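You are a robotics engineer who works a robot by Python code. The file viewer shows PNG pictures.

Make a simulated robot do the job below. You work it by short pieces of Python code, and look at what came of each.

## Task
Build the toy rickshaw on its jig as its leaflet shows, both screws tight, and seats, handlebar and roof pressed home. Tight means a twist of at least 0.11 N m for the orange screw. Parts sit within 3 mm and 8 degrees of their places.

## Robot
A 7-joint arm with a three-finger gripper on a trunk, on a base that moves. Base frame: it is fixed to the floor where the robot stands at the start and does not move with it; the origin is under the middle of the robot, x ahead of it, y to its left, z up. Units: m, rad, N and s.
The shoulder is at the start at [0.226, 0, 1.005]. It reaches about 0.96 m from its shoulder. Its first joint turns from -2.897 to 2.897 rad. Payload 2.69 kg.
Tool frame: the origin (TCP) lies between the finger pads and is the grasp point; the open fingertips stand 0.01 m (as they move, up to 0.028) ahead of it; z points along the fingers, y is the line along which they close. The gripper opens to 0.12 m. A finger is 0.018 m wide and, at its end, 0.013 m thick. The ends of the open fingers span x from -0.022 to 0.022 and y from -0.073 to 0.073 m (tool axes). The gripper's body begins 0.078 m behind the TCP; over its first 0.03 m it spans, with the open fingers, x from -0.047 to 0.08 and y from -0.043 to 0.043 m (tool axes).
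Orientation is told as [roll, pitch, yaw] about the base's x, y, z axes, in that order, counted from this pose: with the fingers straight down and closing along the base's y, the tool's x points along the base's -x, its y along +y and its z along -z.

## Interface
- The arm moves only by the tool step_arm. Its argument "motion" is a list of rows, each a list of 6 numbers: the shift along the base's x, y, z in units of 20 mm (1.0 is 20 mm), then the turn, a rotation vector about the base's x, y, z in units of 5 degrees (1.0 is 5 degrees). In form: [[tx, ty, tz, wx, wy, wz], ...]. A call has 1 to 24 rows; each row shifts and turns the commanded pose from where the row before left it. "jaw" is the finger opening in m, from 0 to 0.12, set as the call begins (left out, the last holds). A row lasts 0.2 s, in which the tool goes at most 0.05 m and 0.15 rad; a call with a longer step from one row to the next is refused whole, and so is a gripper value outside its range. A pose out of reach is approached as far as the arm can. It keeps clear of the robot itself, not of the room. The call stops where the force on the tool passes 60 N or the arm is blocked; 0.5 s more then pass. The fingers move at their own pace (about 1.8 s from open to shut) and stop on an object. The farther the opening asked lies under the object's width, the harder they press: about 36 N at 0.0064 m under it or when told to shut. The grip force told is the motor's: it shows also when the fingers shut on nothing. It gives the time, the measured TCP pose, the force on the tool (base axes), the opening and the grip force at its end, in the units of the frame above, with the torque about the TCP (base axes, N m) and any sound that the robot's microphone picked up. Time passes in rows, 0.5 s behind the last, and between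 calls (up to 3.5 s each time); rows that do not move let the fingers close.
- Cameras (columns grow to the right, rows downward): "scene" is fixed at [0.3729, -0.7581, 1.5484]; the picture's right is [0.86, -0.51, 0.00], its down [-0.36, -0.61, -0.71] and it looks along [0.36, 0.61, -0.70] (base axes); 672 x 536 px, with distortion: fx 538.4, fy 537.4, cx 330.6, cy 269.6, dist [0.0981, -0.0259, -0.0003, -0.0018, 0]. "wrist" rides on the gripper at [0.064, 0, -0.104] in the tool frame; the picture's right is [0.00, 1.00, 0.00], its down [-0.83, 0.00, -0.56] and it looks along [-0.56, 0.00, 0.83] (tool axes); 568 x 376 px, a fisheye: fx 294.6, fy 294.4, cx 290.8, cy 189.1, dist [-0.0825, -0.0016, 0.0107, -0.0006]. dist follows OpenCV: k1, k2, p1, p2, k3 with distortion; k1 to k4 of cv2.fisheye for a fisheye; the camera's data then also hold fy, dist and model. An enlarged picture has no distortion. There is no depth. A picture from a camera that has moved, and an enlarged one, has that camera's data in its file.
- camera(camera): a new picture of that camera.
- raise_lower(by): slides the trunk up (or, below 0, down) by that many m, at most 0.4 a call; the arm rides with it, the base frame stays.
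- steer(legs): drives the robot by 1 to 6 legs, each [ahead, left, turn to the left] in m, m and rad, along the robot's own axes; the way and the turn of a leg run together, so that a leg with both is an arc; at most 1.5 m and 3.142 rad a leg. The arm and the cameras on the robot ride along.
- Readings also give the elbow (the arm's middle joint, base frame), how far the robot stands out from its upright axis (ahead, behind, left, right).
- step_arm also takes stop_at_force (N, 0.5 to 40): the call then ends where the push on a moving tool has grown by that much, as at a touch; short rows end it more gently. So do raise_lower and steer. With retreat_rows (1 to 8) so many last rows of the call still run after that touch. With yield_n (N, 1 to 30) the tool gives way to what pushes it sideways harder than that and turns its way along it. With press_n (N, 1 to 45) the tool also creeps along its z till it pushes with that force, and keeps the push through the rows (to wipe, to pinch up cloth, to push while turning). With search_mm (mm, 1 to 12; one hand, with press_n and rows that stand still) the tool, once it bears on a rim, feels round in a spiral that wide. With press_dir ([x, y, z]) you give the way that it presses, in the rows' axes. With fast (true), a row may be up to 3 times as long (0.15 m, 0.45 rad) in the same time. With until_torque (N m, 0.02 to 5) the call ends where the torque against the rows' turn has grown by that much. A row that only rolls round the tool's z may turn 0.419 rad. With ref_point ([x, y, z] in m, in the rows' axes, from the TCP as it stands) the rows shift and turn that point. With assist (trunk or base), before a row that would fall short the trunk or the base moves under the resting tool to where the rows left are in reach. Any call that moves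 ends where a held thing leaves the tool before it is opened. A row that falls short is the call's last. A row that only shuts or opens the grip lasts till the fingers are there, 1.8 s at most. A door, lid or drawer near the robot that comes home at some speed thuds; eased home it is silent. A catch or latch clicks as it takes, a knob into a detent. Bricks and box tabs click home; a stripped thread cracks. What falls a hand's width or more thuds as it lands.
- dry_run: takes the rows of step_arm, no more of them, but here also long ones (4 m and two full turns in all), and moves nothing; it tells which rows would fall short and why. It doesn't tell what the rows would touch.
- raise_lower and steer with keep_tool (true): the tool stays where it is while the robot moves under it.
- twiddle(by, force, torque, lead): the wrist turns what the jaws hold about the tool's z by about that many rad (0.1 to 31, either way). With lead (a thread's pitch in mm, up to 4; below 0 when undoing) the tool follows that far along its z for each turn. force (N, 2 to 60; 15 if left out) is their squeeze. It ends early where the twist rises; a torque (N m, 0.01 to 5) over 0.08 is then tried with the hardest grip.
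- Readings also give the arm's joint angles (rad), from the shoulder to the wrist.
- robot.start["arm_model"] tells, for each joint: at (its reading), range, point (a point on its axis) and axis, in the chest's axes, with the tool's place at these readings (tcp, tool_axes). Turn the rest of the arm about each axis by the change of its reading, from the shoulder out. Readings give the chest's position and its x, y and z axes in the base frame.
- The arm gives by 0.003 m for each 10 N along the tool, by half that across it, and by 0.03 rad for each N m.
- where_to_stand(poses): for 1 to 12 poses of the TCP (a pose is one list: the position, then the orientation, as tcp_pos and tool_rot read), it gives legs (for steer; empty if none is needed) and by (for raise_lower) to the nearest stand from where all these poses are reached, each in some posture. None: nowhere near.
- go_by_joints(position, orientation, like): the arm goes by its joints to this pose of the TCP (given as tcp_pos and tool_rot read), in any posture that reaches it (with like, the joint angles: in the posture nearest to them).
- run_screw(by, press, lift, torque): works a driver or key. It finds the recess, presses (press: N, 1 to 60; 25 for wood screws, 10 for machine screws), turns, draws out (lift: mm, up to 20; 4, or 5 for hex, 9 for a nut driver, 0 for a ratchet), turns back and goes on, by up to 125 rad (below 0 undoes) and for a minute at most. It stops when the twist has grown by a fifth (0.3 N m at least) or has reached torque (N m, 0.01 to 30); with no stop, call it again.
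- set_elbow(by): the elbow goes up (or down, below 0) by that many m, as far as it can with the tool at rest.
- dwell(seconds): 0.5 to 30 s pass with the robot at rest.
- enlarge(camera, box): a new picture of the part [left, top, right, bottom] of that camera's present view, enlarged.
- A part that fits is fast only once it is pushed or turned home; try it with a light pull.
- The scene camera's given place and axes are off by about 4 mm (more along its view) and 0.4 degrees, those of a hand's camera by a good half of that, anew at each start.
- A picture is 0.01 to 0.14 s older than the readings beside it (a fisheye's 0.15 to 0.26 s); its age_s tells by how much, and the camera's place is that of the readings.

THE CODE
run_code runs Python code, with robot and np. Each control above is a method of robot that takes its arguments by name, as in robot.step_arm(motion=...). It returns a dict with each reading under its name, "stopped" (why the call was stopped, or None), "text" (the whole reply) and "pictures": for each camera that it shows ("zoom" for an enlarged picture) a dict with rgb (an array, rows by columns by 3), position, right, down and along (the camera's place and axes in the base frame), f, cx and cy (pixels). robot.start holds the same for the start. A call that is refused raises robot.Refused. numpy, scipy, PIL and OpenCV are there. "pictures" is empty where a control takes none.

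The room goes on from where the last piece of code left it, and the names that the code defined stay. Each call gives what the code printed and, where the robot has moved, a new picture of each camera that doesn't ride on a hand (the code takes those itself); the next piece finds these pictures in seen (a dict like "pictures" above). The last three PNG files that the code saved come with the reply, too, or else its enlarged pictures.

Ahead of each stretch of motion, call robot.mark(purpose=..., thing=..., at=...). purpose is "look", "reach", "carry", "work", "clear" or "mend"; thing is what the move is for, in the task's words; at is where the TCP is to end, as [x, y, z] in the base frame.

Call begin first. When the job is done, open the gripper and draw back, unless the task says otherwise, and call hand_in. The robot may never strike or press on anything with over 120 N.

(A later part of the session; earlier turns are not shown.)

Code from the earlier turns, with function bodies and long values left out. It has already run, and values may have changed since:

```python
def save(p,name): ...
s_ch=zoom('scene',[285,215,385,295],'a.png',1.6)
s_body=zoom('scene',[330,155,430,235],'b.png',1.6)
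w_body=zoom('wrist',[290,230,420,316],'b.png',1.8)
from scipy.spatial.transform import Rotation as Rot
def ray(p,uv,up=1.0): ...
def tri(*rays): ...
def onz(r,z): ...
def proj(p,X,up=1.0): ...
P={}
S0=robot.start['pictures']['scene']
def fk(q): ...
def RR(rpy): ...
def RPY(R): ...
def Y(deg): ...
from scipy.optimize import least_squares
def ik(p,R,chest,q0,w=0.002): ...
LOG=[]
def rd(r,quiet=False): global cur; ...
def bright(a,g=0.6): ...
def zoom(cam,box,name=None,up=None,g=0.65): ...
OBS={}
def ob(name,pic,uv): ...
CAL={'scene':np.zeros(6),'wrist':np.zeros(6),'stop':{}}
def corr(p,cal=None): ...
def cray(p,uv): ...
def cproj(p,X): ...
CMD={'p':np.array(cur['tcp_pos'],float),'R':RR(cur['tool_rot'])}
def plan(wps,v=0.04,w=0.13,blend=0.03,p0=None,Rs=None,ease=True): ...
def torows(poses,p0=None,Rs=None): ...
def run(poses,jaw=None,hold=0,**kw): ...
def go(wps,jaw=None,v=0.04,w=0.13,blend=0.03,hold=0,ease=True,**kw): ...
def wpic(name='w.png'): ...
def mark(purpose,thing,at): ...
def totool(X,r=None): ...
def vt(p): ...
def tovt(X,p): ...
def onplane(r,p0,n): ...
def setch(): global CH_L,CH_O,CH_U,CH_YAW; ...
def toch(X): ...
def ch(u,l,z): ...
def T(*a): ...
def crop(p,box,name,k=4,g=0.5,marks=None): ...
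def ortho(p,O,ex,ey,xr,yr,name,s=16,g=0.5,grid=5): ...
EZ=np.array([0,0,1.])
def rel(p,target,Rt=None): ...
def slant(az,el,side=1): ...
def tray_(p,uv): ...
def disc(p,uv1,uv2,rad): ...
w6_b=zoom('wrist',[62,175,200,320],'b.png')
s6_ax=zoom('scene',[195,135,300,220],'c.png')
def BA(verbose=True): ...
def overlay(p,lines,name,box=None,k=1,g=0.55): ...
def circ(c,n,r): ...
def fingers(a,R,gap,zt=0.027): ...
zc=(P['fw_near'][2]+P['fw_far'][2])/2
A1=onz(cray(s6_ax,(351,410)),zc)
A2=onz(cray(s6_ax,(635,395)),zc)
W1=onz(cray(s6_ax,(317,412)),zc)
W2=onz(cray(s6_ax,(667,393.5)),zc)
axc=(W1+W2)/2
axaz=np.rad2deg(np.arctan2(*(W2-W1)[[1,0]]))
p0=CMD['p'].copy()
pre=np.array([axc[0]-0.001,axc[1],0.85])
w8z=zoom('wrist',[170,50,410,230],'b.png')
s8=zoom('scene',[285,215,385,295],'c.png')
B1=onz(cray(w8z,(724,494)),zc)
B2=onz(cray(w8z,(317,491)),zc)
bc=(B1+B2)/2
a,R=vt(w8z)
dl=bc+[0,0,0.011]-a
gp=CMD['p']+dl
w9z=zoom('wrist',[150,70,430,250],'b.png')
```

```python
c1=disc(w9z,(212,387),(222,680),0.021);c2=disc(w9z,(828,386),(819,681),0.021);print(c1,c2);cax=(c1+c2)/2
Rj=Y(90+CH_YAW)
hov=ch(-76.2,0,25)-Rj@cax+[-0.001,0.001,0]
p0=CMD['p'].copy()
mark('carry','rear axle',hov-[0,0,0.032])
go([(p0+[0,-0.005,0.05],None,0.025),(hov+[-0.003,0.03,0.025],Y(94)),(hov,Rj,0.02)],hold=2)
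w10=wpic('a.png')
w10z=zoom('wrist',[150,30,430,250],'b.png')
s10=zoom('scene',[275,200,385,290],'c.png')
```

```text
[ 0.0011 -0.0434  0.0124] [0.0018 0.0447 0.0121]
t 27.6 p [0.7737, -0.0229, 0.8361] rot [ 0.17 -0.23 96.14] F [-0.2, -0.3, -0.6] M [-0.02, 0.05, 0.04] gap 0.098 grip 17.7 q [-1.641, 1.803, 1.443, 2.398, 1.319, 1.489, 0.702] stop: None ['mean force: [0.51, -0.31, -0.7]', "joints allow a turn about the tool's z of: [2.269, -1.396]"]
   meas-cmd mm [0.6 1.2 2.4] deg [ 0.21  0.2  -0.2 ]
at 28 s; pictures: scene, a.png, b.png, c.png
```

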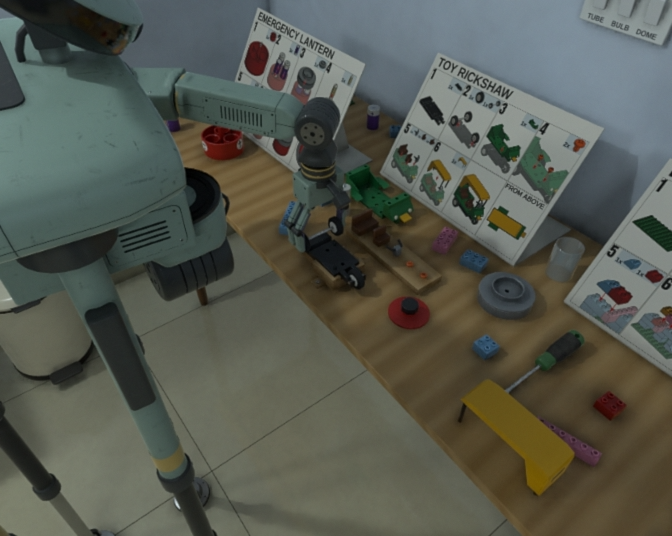

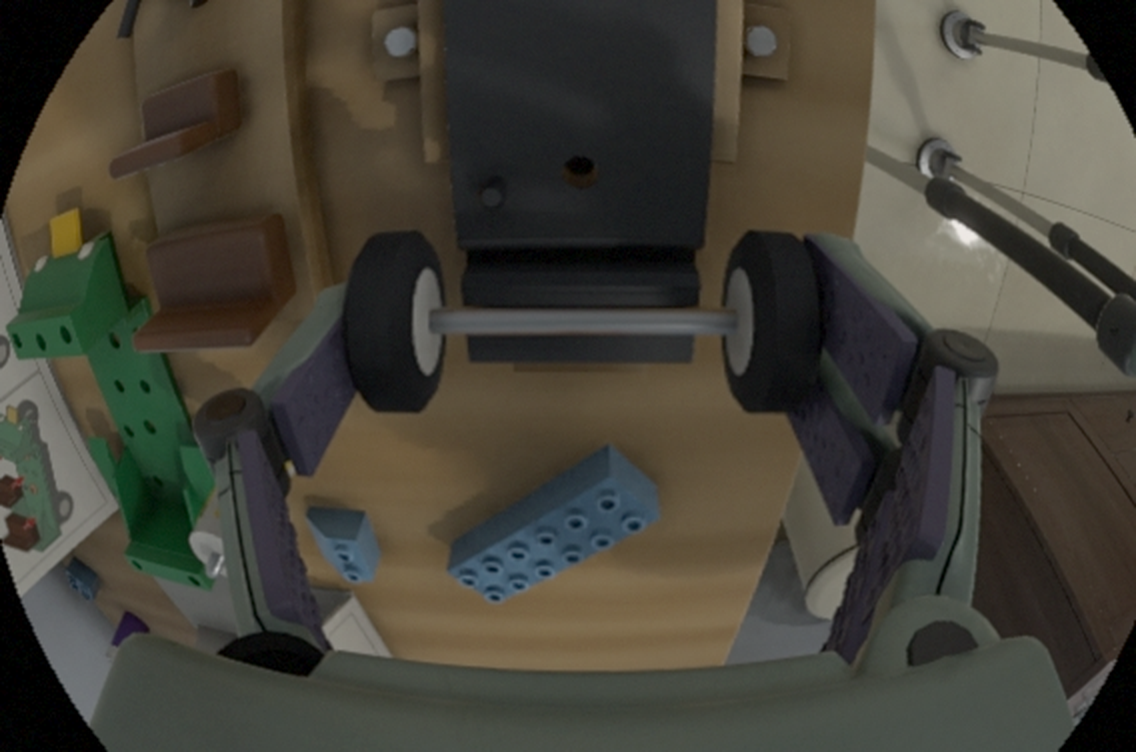

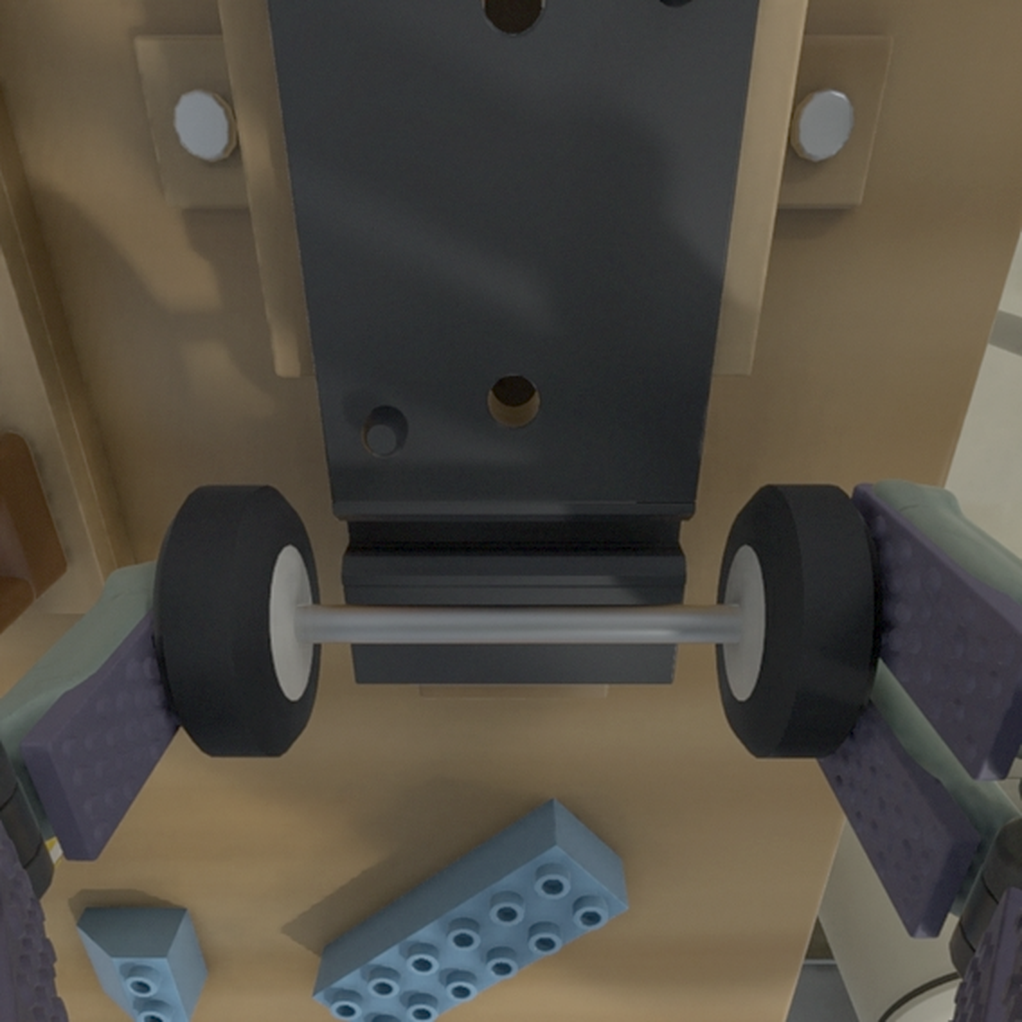

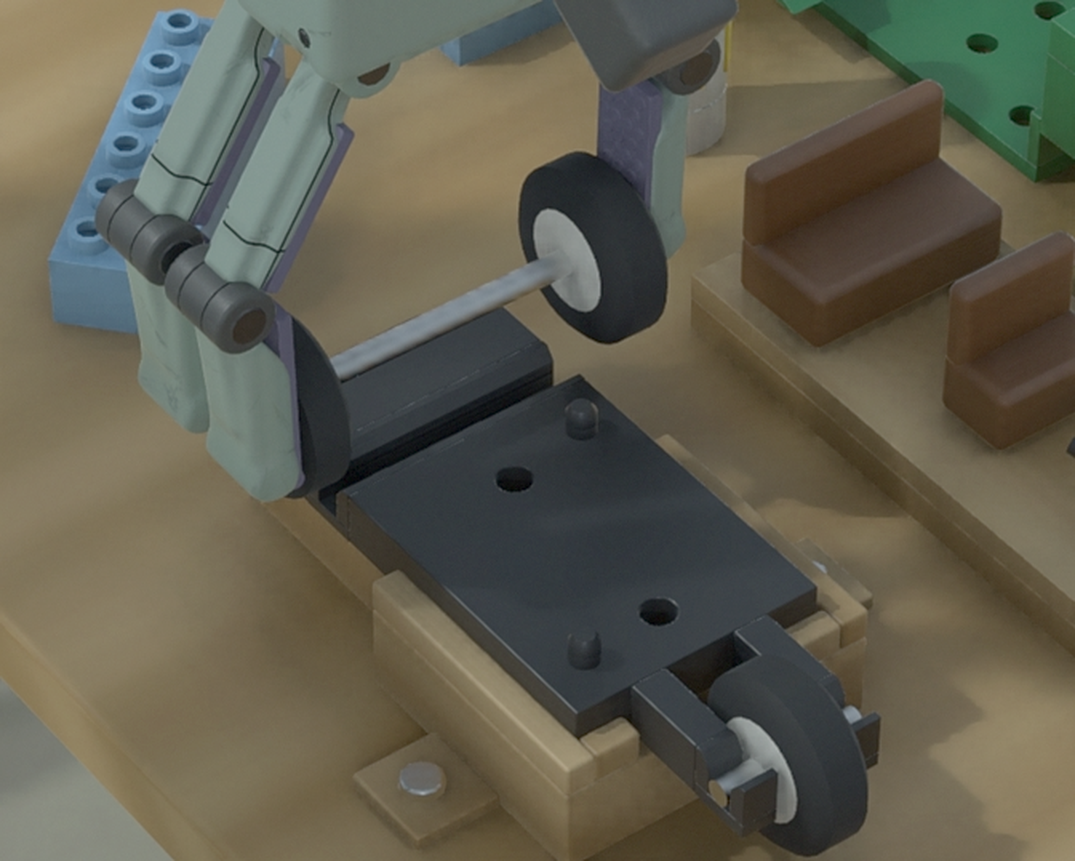

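```python
def pnp(obs,sp=0.0015,sr=0.004):
    "obs: list of (pic,uv,X); sets the stop's correction"
    k=obs[0][0]['log']
    def f(x):
        CAL['stop'][k]=x
        return np.r_[x/np.array([sp]*3+[sr]*3),np.concatenate([(cproj(p,X)[0]-uv)/1.2 for p,uv,X in obs])]
    s=least_squares(f,np.zeros(6),x_scale=1e-3,loss='soft_l1',f_scale=2.5);f(s.x)
    a,R=vt(obs[0][0])
    print('pnp',np.round(s.x*1000,2),'res',np.round(np.linalg.norm(s.fun[6:].reshape(-1,2),axis=1)*1.2,1),'tool',a,np.round(np.rad2deg(RPY(R)),2), 'vt-cmd',np.round((a-CMD['p'])*1000,1))
    return a,R
d1=onz(cray(s8,(457,378)),CH_O[2])-onz(cray(s_ch,(459,379)),CH_O[2]);d2=onz(cray(s8,(618.5,526.5)),CH_O[2])-onz(cray(s_ch,(620.5,527.5)),CH_O[2]);print(d1,d2)
DCH=(d1+d2)/2;CH_O=P['ch_holeF']+DCH
w10_b=zoom('wrist',[5,95,150,300],'a.png')
a,R=pnp([(w10z,(514,401),P['ch_holeR']+DCH),(w10z,(355,684),P['ch_c_rear_far']+DCH),(w10z,(673,684),P['ch_c_rear_near']+DCH),(w10z,(202,125),P['bolt2']),(w10z,(826,125),P['bolt']),(w10z,(514.5,1),P['ch_holeF']+DCH)])
X,e=T((w10z,(294,624)),(s10,(566,260)));print('far hub',toch(X),e,tovt(X,w10z))
for uv in [(742,623)]: print('near hub',toch(onz(cray(w10z,uv),X[2])))
print(toch(a+R@c1),toch(a+R@c2))
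```

```text
[-0.0002  0.0004  0.    ] [-0.0002  0.0004  0.    ]
pnp [-1.09 -0.47 -2.3   3.63  3.92  1.43] res [2.  1.3 1.1 2.5 1.6 6.1] tool [ 0.7729 -0.0229  0.834 ] [ 0.24 -0.28 96.18] vt-cmd [-0.2  1.2  0.3]
far hub [-77.8  34.1  26.4] [0.13 0.13] [ 0.0018 -0.0343  0.011 ]
near hub [-77.4 -35.5  26.4]
[-78.4  43.2  25. ] [-77.9 -44.9  25.6]
at 28 s; pictures: a.png
```

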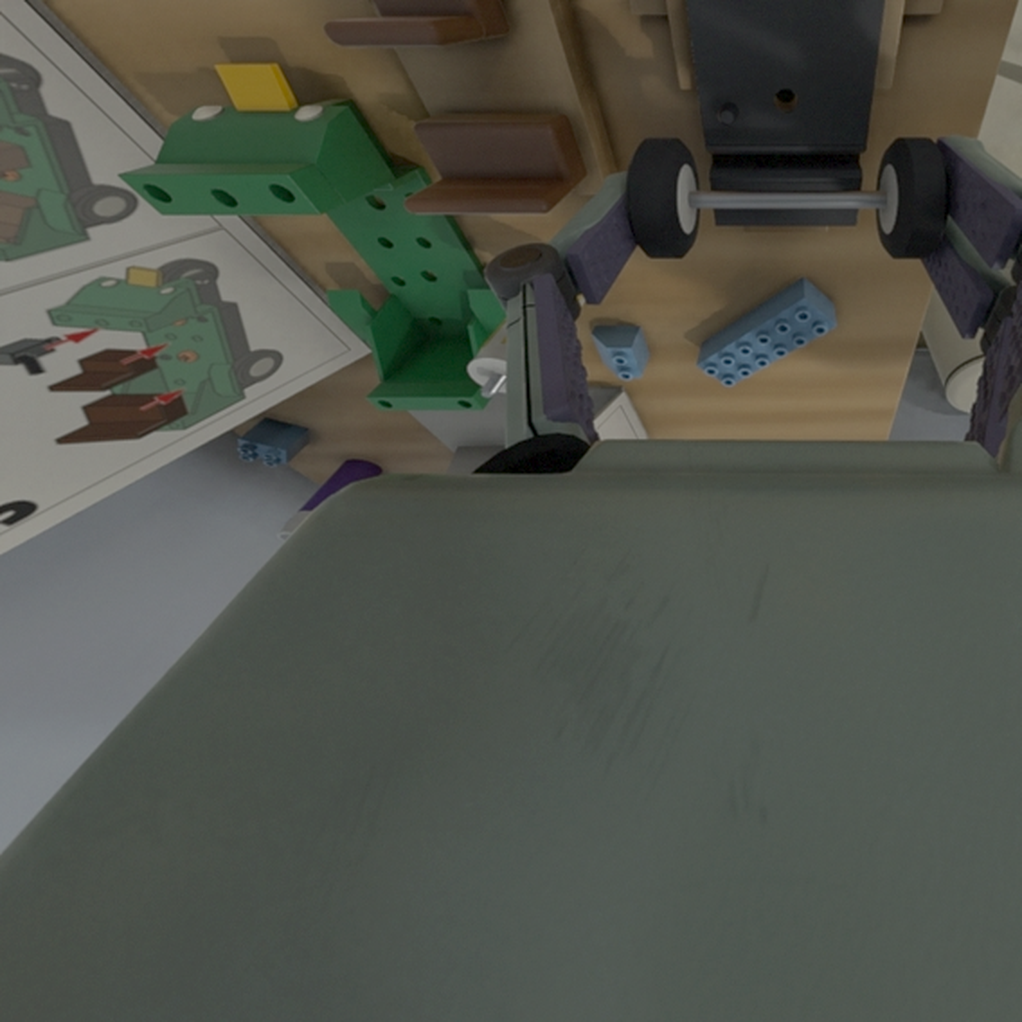

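```python
dl=ch(-75.9,0,-7.8)-ch(-77.6,-0.7,26.2);p0=CMD['p'].copy()
mark('carry','rear axle',p0+dl)
go([(p0+[dl[0],dl[1],-0.008],None),(p0+dl,None)],v=0.005,blend=0,stop_at_force=3,ease=False)
s11=zoom('scene',[275,200,385,290],'a.png')
w11z=zoom('wrist',[150,30,430,250],'b.png')
```

```text
t 29.9 p [0.7739, -0.0253, 0.8015] rot [ 0.06 -0.23 96.14] F [-0.4, 0.0, 0.2] M [0.0, -0.02, -0.01] gap 0.098 grip 17.5 q [-1.62, 1.772, 1.539, 2.412, 1.414, 1.445, 0.677] stop: stopped in row 7: the force on the tool changed by as much as was asked; the commanded pose now lies on the row's line, as far along as the tool got ["joints allow a turn about the tool's z of: [2.269, -2.269]", "stopped in row 7: the force on the tool changed by as much as was asked; the commanded pose now lies on the row's line, as far along as the tool got"]
at 30 s; pictures: scene, a.png, b.png
```

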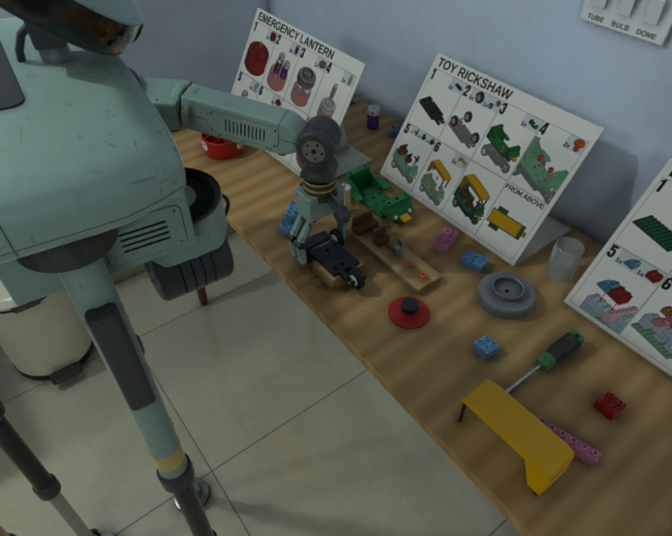

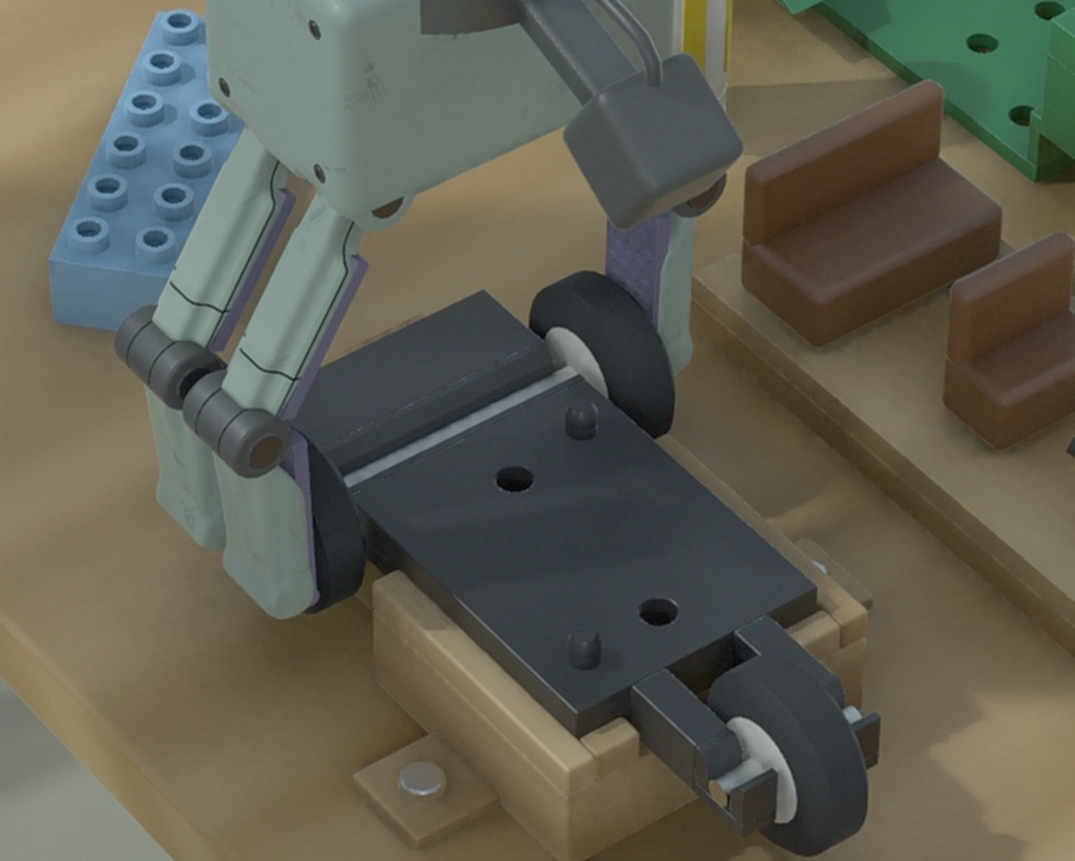

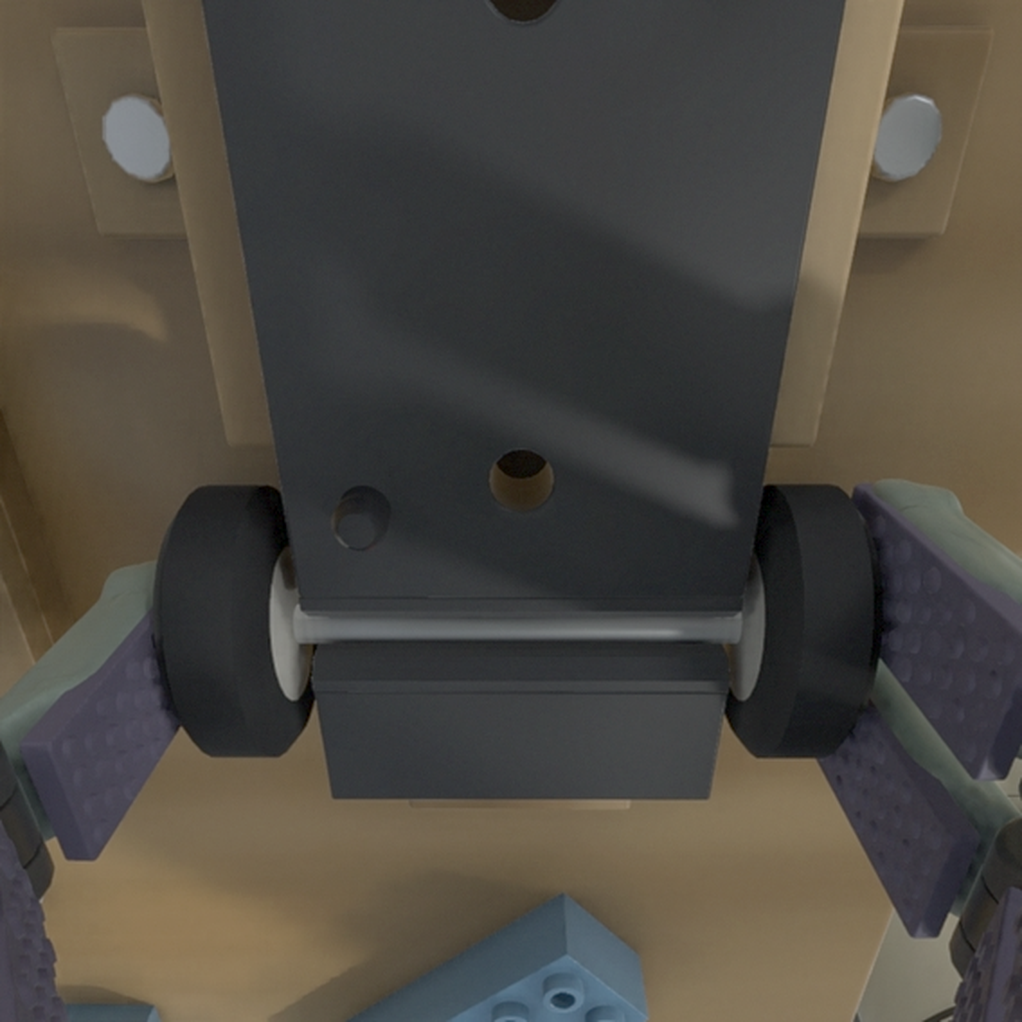

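```python
CMD['p']=p0+dl+[0,0,0.0005];CMD['R']=Rj
def run(poses,jaw=None,hold=0,**kw):
    poses=list(poses)+[poses[-1]]*hold
    for i in range(0,len(poses),24):
        chk=poses[i:i+24];a=dict(kw)
        if jaw is not None and i==0: a['jaw']=float(jaw)
        off=np.array(cur['tcp_pos'])-CMD['p'];st=(CMD['p'].copy(),CMD['R'].copy())
        r=rd(robot.step_arm(motion=torows(chk),**a))
        if r['stopped']:
            m=np.array(r['tcp_pos'],float)-off;Rm=RR(r['tool_rot']);best=None;al=[st]+chk
            for (pa,Ra),(pb,Rb) in zip(al[:-1],al[1:]):
                rv=Rot.from_matrix(Rb@Ra.T).as_rotvec()
                for t in np.linspace(0,1,41):
                    q=pa+t*(pb-pa);Rq=Rot.from_rotvec(rv*t).as_matrix()@Ra
                    e=np.linalg.norm(q-m)+0.1*np.linalg.norm(Rot.from_matrix(Rq@Rm.T).as_rotvec())
                    if best is None or e<best[0]: best=(e,q,Rq)
            CMD['p'],CMD['R']=best[1],best[2];LOG[-1]['cmd']=(best[1],best[2]);print('   stopped at',best[1],'left',np.round((chk[-1][0]-best[1])*1000,1));return r
        CMD['p'],CMD['R']=chk[-1];LOG[-1]['cmd']=chk[-1]
    print('   meas-cmd mm',np.round((np.array(r['tcp_pos'])-CMD['p'])*1000,1),'deg',np.round(np.rad2deg(Rot.from_matrix(RR(r['tool_rot'])@CMD['R'].T).as_rotvec()),2))
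    return r
bu=(P['b_F1']+P['b_F3'])/2-(P['b_R1']+P['b_R2'])/2;bu[2]=0;bu/=np.linalg.norm(bu);bl=np.cross(EZ,bu);bo=P['b_scR']+0.051*bu
print('body yaw',np.rad2deg(np.arctan2(bl[1],bl[0])))
def tob(X): d=np.array(X)-bo;return np.round(np.array([d@bu,d@bl,d[2]])*1000,1)
for k in P:
    if k.startswith('b_'): print(k,tob(P[k]))
print('scF',tob(onz(cray(w_body,(383,485)),bo[2])),'pF',tob(onz(cray(w_body,(376,439)),bo[2])))
a=ortho(s_body,bo-0.032*bl,bu,EZ,(-125,75),(-10,55),None,s=5.5,grid=10);b=ortho(w_body,bo-0.032*bl,bu,EZ,(-125,75),(-10,55),None,s=5.5,grid=10);c=ortho(w6_b,bo-0.032*bl,bu,EZ,(-125,75),(-10,55),None,s=5.5,grid=10)
save(np.vstack([a,b,c]),'a.png')
```

```text
body yaw 6.569825344549155
b_F1 [ 28.7 -23.7  44.7]
b_F2 [26.9  0.4 44.7]
b_F3 [28.8 24.3 44.7]
b_R1 [-113.4  -23.7   44.8]
b_R2 [-113.4   24.3   44.8]
b_scR [-51.  -0.   0.]
b_s1 [-26.1 -10.9   0. ]
b_s2 [-26.1  10.9   0. ]
b_pR [-54.9  20.9  -0. ]
b_bench2 [-90.1  17.1  -0. ]
b_dFN [ 36.5 -31.8  44.7]
b_dFF [36.6 31.9 44.7]
b_dRN [ 18.9 -31.1  44.6]
b_dRF [19.4 32.3 44.7]
scF [-0.2  0.1  0. ] pF [  1.8 -21.2   0. ]
at 30 s; pictures: a.png
```

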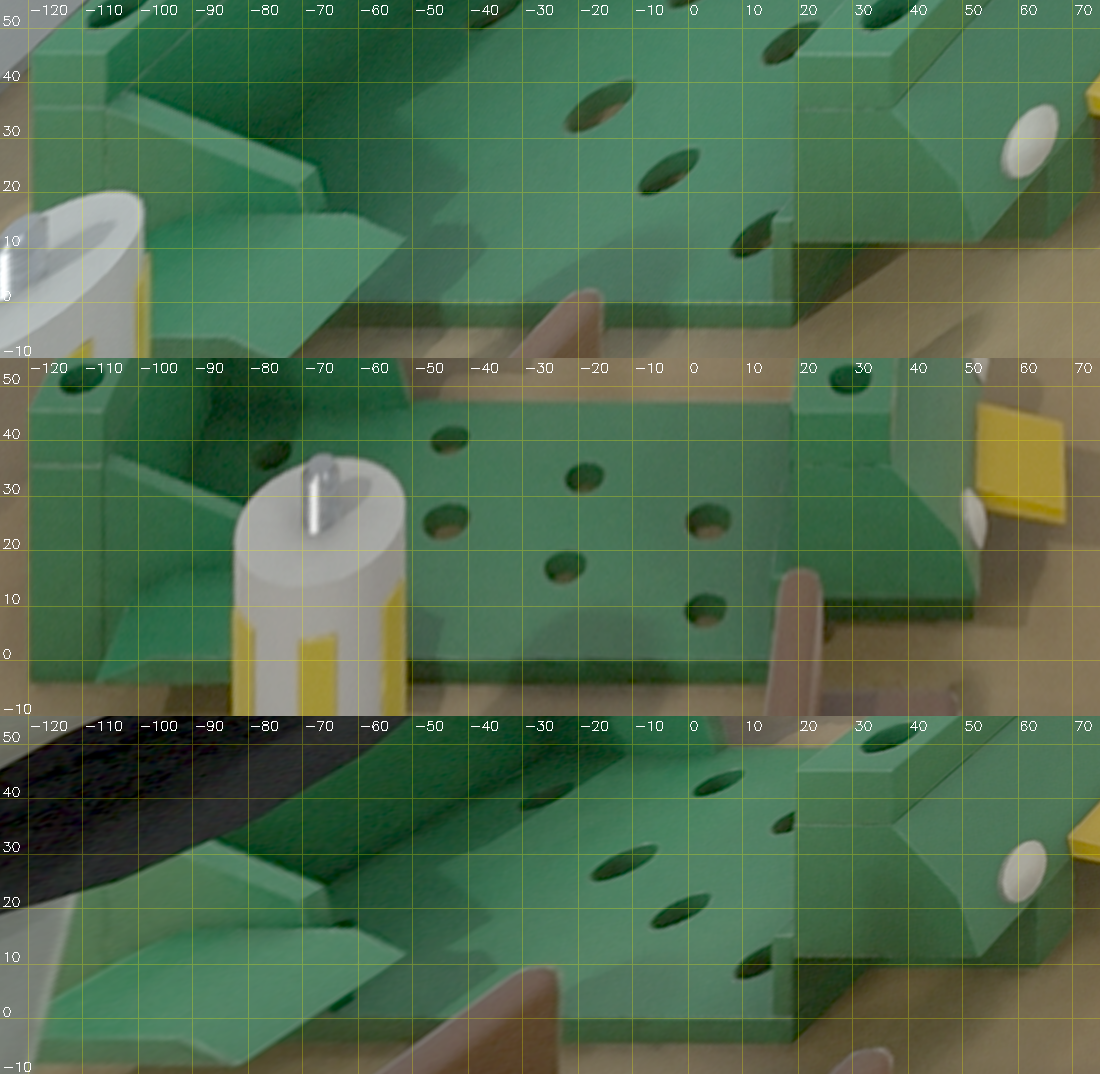

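```python
p0=CMD['p'].copy()
mark('clear','rear axle',p0+[0,0,0.04])
go([(p0,None)],jaw=0.112)
bg=bo+0.031*bu+[0,0,0.0415]
pre=bg+[0,0,0.048]
go([(p0+[0,0,0.036],None)],v=0.02)
mark('reach','body',bg)
go([(p0+[0.03,0.003,0.068],None),(pre+[-0.03,-0.003,0.012],None),(pre,Y(96.5),0.025)],jaw=0.082,hold=2)
w12=wpic('a.png')
w12z=zoom('wrist',[160,90,420,330],'b.png')
s12=zoom('scene',[275,200,385,290],'c.png')
```

```text
t 30.6 p [0.7739, -0.0253, 0.8015] rot [ 0.06 -0.23 96.14] F [0.3, -0.3, -0.5] M [0.0, -0.02, -0.04] gap 0.1115 grip 0.1 q [-1.621, 1.772, 1.539, 2.412, 1.414, 1.445, 0.677] stop: None ['mean force: [-0.12, 0.04, 0.12]', "joints allow a turn about the tool's z of: [2.269, -2.269]"]
   meas-cmd mm [-0.1  0.4  1.3] deg [ 0.22  0.08 -0.2 ]
t 31.7 p [0.776, -0.0239, 0.8377] rot [ 0.06 -0.23 96.14] F [-0.5, -0.8, 0.5] M [0.0, 0.01, 0.02] gap 0.1115 grip 0.1 q [-1.634, 1.806, 1.442, 2.393, 1.318, 1.487, 0.7] stop: None ["joints allow a turn about the tool's z of: [2.269, -1.222]"]
   meas-cmd mm [2.  1.8 1.5] deg [ 0.22  0.08 -0.2 ]
t 34.0 p [0.9904, 0.0023, 0.8553] rot [ 0.11 -0.17 96.66] F [-0.2, 0.1, 0.4] M [0.01, -0.01, 0.02] gap 0.0811 grip 0.1 q [-1.131, 1.801, 1.569, 1.648, 1.342, 1.559, 0.937] stop: None ['mean force: [0.28, 0.27, 0.17]', "joints allow a turn about the tool's z of: [2.094, -4.014]"]
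   meas-cmd mm [0.9 0.5 0.5] deg [0.16 0.13 0.16]
at 34 s; pictures: scene, a.png, b.png, c.png
```

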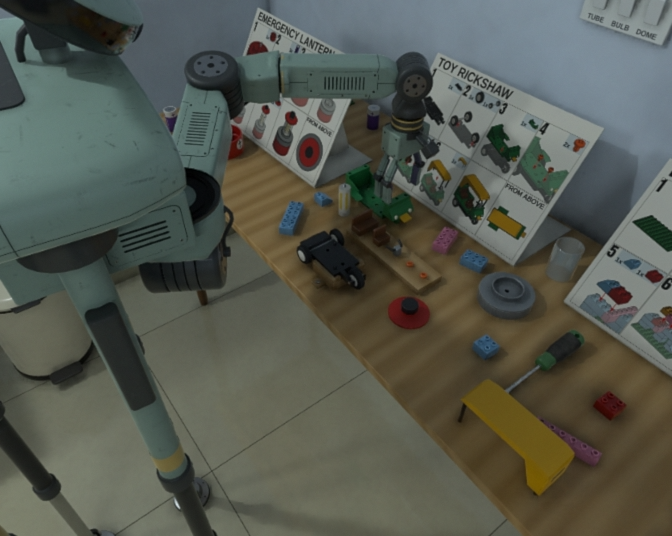

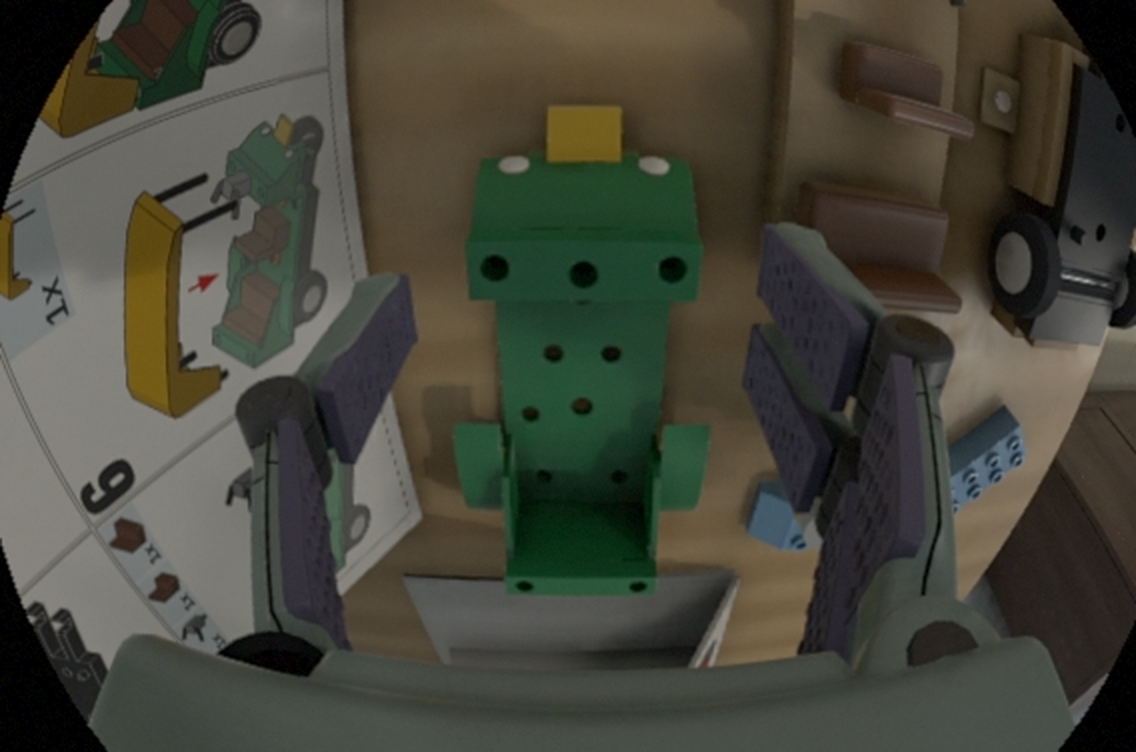

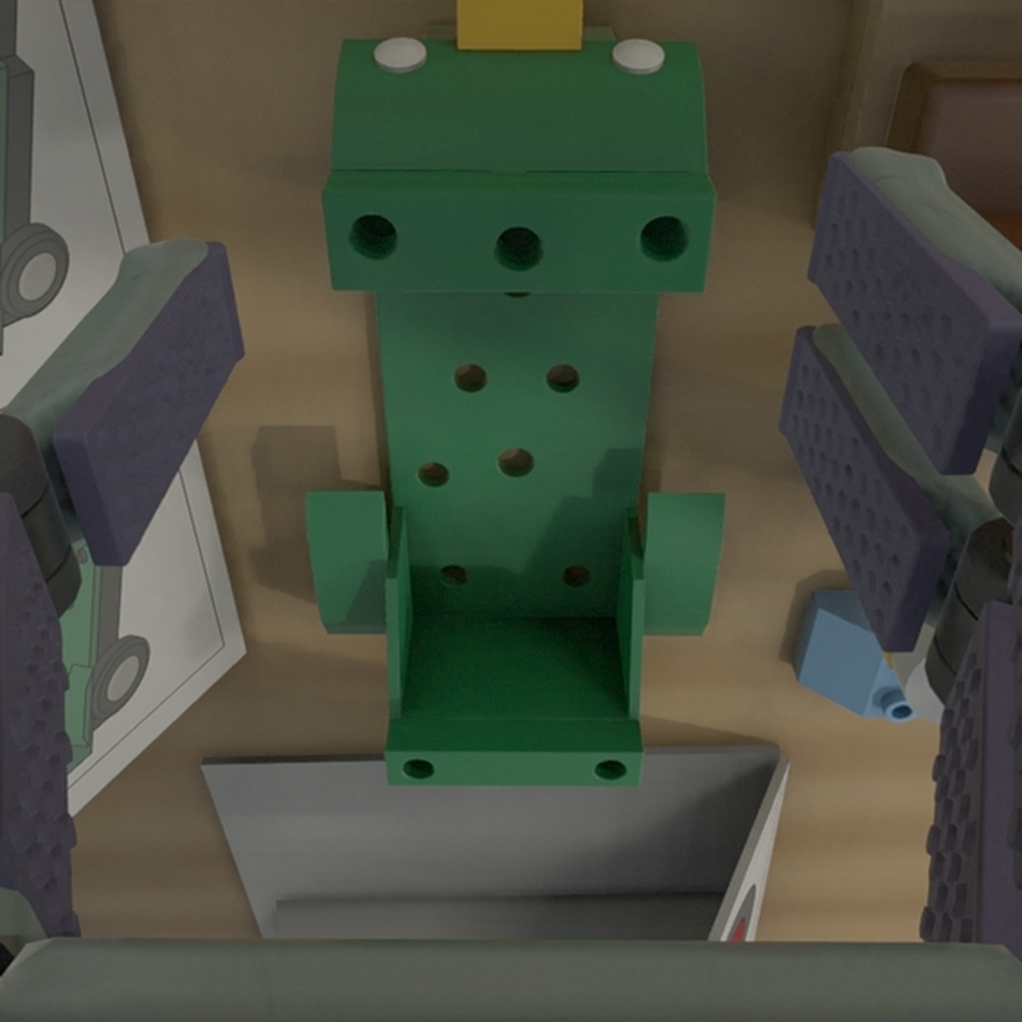

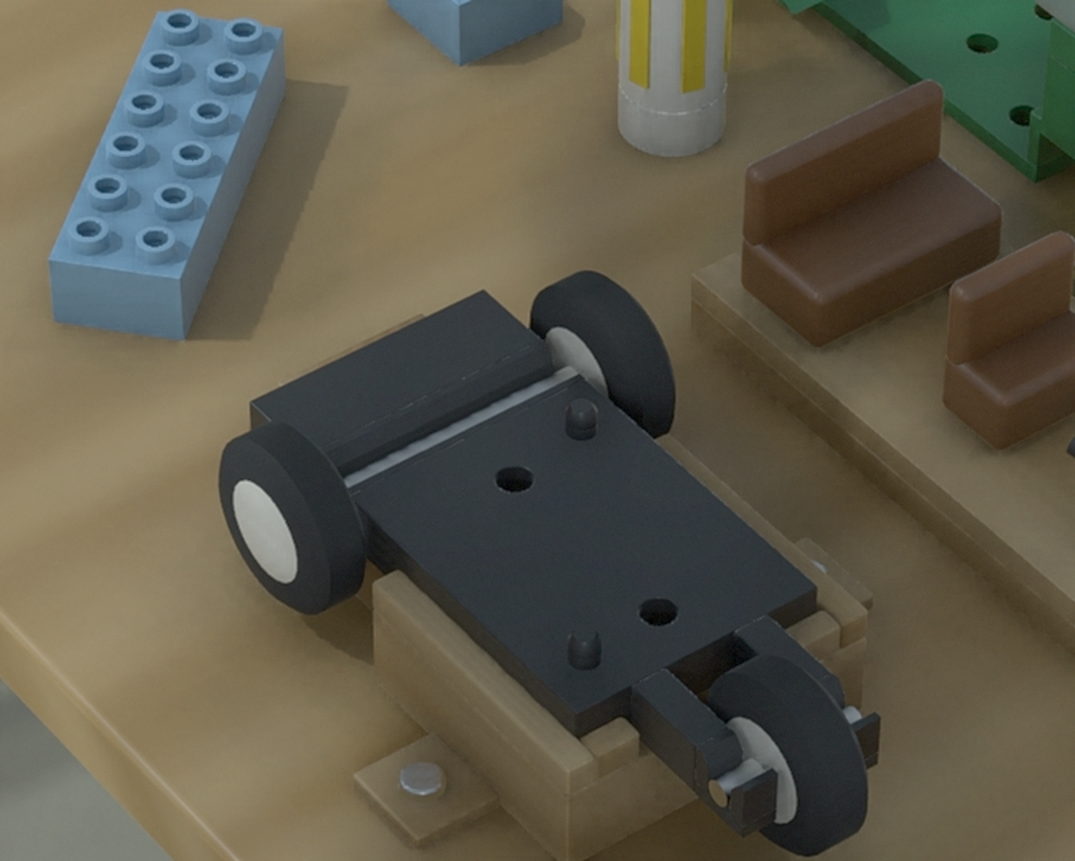

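```python
for k,uv in {'b_F3':(373.5,236.5),'b_F2':(519,248.5),'b_F1':(664.5,238.5),'b_s2':(470,377.5),'b_s1':(563,378.5),'b_scR':(516,461.5),'b_pR':(433,474),'b_bench2':(453.5,575.5),'b_R2':(418,769),'b_R1':(610.5,770),'b_dFF':(324,191),'b_dFN':(715,193),'b_dRF':(333,289),'b_dRN':(704,292)}.items(): ob(k,w12z,uv)
ob('bolt2',w10z,(202,125));ob('bolt',w10z,(826,125));OBS['bolt2'].pop();OBS['bolt'].pop()
ob('bolt2',w12,(1003,101))
w12_s=zoom('wrist',[390,10,495,165],'a.png')
w12_l=zoom('wrist',[50,45,170,215],'b.png')
BA(['b_F2','ch_hole']);setch();CH_O=CH_O+DCH
bu=(P['b_F1']+P['b_F3'])/2-(P['b_R1']+P['b_R2'])/2;bu[2]=0;bu/=np.linalg.norm(bu);bl=np.cross(EZ,bu);bo=P['b_scR']+0.051*bu
BM={k:np.array([(P[k]-bo)@bu,(P[k]-bo)@bl,P[k][2]-bo[2]]) for k in P if k.startswith('b_')}
for k in BM: print(k,np.round(BM[k]*1000,1))
byaw=np.rad2deg(np.arctan2(bl[1],bl[0]));a,R=vt(w12z);print(byaw,a,np.rad2deg(RPY(R)),tob(a))
gp,gR=rel(w12z,bo+0.031*bu+0.0006*bl+[0,0,0.0415],Y(90+byaw));print(gp-CMD['p'])
assert np.linalg.norm((gp-CMD['p'])[:2])<0.004
mark('reach','body',gp)
go([(gp,gR)],v=0.016)
go([(gp,gR)],jaw=0.058,hold=1)
w13z=zoom('wrist',[160,110,420,345],'c.png')
```

```text
cost 83.8 n 245
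scene [-2.2764  0.0229 -3.0296 -0.5585 -0.6951 -2.5629] 
wrist [ 0.0514  0.1617  1.6867 -0.9932 -5.7676 -0.6076]   sd [0.6723 1.123  1.5759 1.4112 1.7094 1.815 ]
stop -1 [ 0.06  0.33  0.15  0.87  2.51 -0.28]
stop 0 [ 0.01 -0.38 -0.52 -1.1  -2.93 -0.47]
stop 1 [ -0.05  -1.17   0.63   7.02  -0.56 -14.91]
stop 3 [ 0.09  0.37 -0.5  -0.47 -0.77  1.66]
stop 4 [ 1.37 -0.14  0.1   4.41  6.9  -0.32]
stop 9 [-0.07 -0.63  1.85  0.98 -3.29  0.06]
stop 19 [-0.14  0.36 -0.64 -1.19  1.87 -0.41]
ch_holeR [ 0.7768 -0.0519  0.7969] [0.6 0.6 1.9] [0.5, 0.7, 0.0, 0.4]
ch_holeF [ 0.7825 -0.1024  0.7969] [0.6 0.6 1.9] [0.6, 0.9, 1.3, 0.6, 0.5]
b_F2 [0.9896 0.0054 0.8107] [0.8 0.8 1.9] [0.9, 0.4, 0.7, 0.4]
tray_c3 [ 0.9484 -0.214   0.7767] [0.8 0.7 1.9] [1.4, 0.9, 5.9, 1.1]
b_F1 [ 29. -24.  45.]
b_F2 [27.   0.1 45. ]
b_F3 [28.9 24.1 44.9]
b_R1 [-113.2  -24.    45. ]
b_R2 [-113.3   24.1   45. ]
b_scR [-51.  -0.   0.]
b_s1 [-26.1 -10.9   0. ]
b_s2 [-26.1  11.   -0. ]
b_pR [-55.1  21.   -0. ]
b_bench2 [-90.2  17.   -0. ]
b_dFN [ 36.7 -31.8  44.9]
b_dFF [36.7 31.6 44.9]
b_dRN [ 19.2 -31.6  44.9]
b_dRF [19.4 31.9 44.9]
6.4139321270018455 [0.9903 0.0037 0.8545] [ 0.2455 -0.0617 96.6118] [28.8  0.6 88.7]
[ 0.0003 -0.0022 -0.0472]
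t 35.1 p [0.989, 0.001, 0.8069] rot [-0.29  0.06 96.6 ] F [0.0, -0.3, 0.4] M [0.04, 0.01, 0.02] gap 0.0811 grip 0.0 q [-1.133, 1.742, 1.63, 1.681, 1.407, 1.489, 0.918] stop: None ["joints allow a turn about the tool's z of: [2.094, -4.014]"]
   meas-cmd mm [-0.7  1.4 -0.7] deg [ 0.01 -0.04  0.3 ]
t 36.5 p [0.9894, 0.0008, 0.8069] rot [-0.34  0.   96.26] F [0.6, -0.4, -0.7] M [0.1, -0.01, 0.01] gap 0.0639 grip 30.5 q [-1.131, 1.742, 1.63, 1.679, 1.407, 1.489, 0.923] stop: None ['mean force: [0.09, 0.07, -0.11]', "joints allow a turn about the tool's z of: [2.094, -4.014]"]
   meas-cmd mm [-0.3  1.2 -0.7] deg [ 0.07 -0.09 -0.04]
at 37 s; pictures: scene, a.png, b.png, c.png
```

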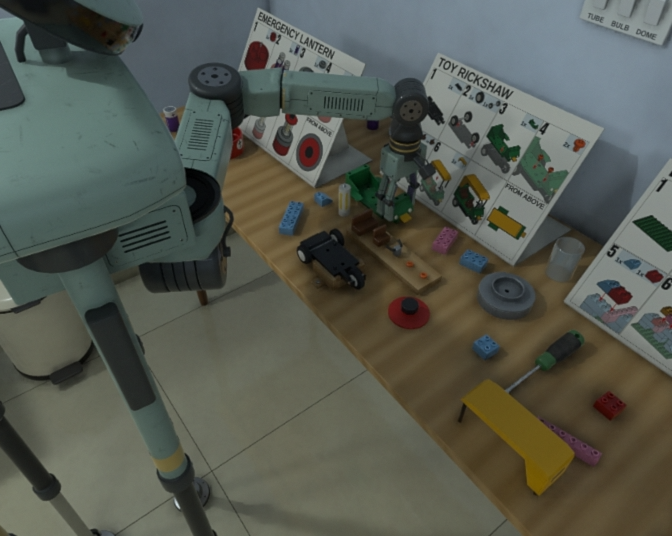

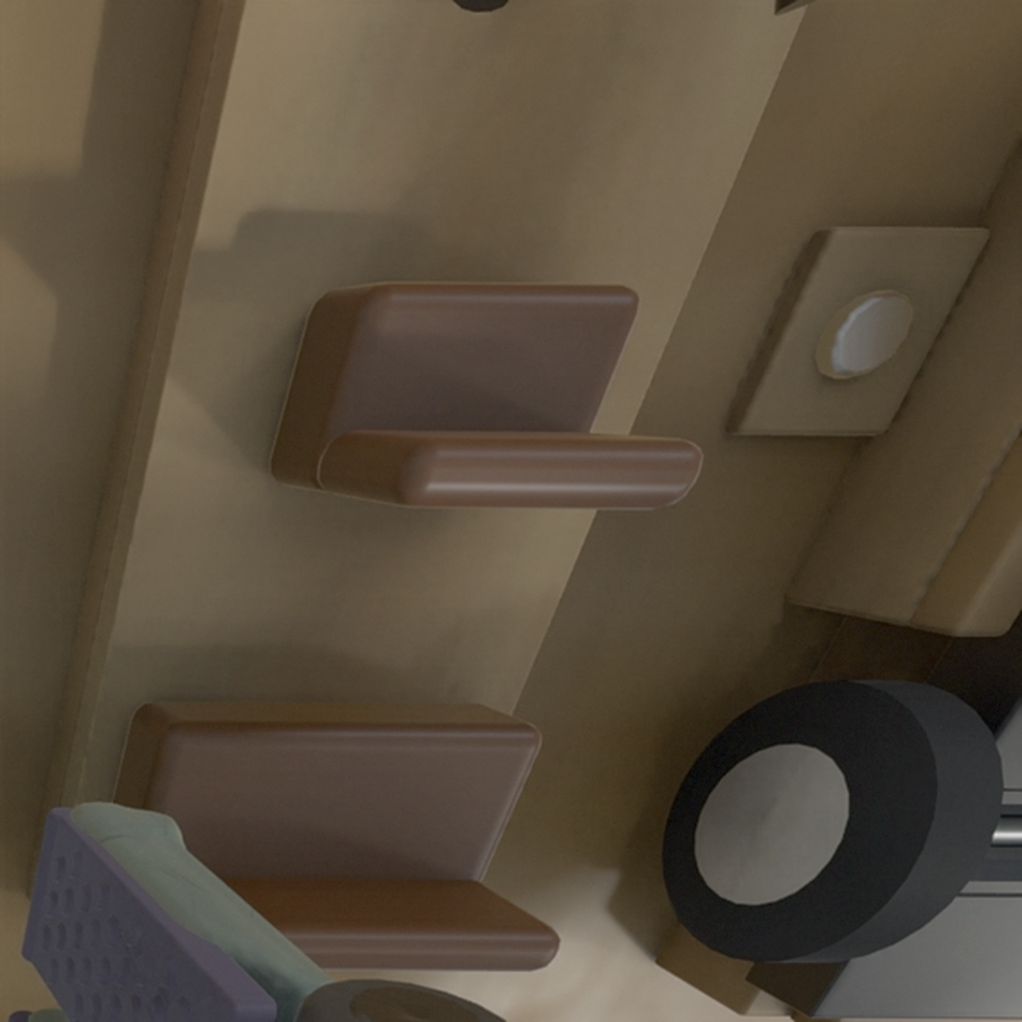

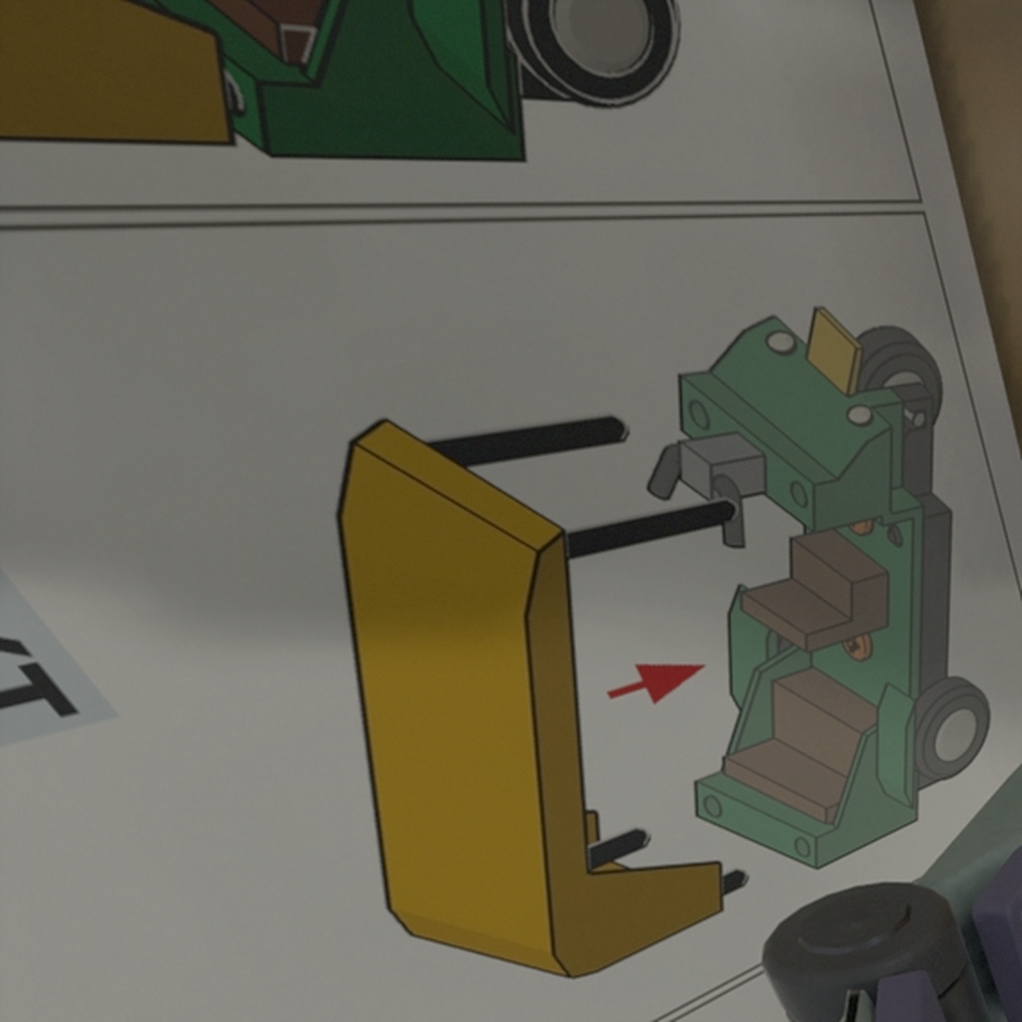

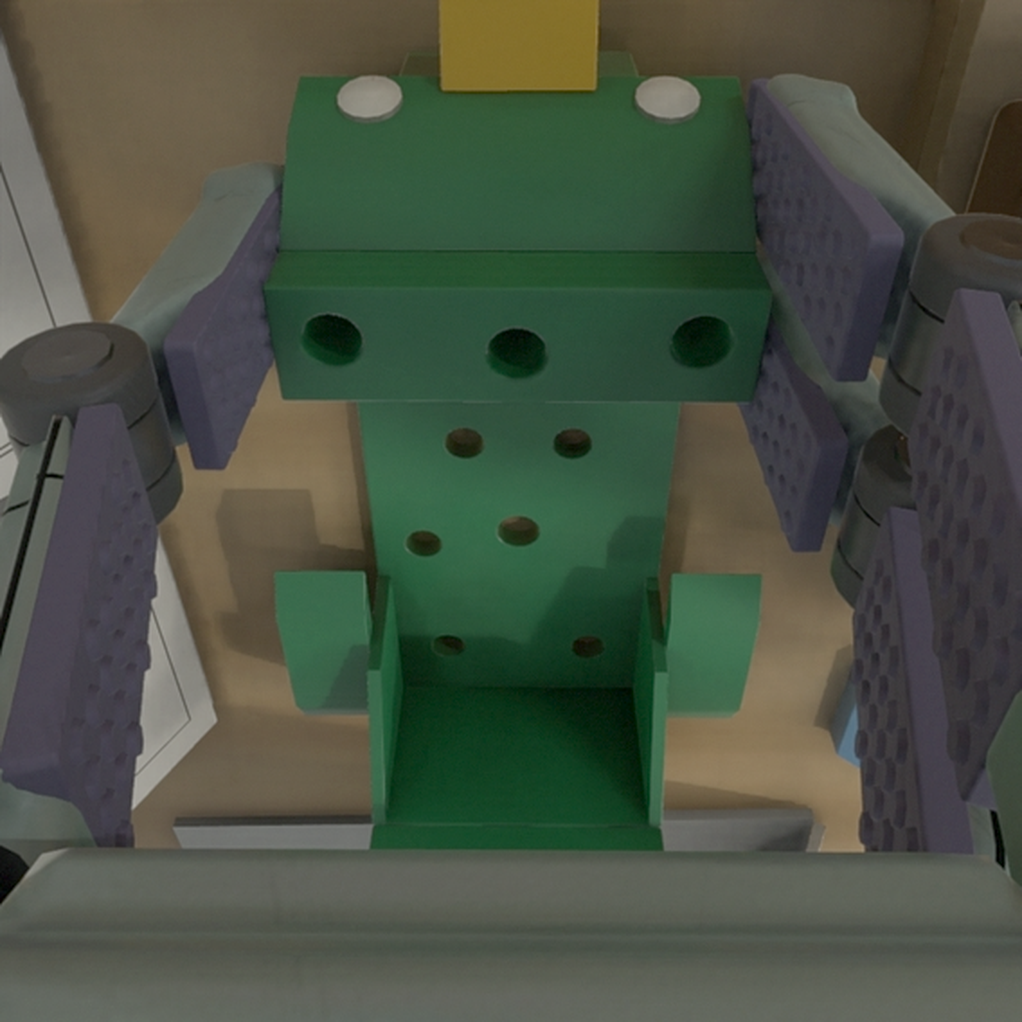

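```python
p0=CMD['p'].copy();Rj=Y(90+CH_YAW)
hov=ch(31,0.6,17+4.7+41.5)+[-0.0005,-0.0005,0]
mark('carry','body',hov-[0,0,0.017])
go([(p0+[-0.002,-0.006,0.085],None,0.025),(p0+[-0.04,-0.05,0.11],None),(hov+[0.035,0.015,0.05],None),(hov+[0,0,0.02],Rj,0.025),(hov,Rj,0.015)],v=0.035,blend=0.02,hold=2)
w14=wpic('a.png')
w14z=zoom('wrist',[160,110,420,345],'b.png')
s14=zoom('scene',[275,200,385,290],'c.png')
```

```text
t 39.8 p [0.7859, -0.1318, 0.861] rot [-0.23  0.06 96.31] F [-0.4, 1.4, -2.1] M [-0.07, 0.0, 0.01] gap 0.0639 grip 31.3 q [-1.326, 1.836, 1.356, 2.421, 1.239, 1.51, 0.346] stop: None ['mean force: [0.37, -0.15, -1.74]', "joints allow a turn about the tool's z of: [2.793, -1.047]"]
   meas-cmd mm [0.1 1.5 0.9] deg [-0.03 -0.23  0.03]
at 40 s; pictures: scene, a.png, b.png, c.png
```

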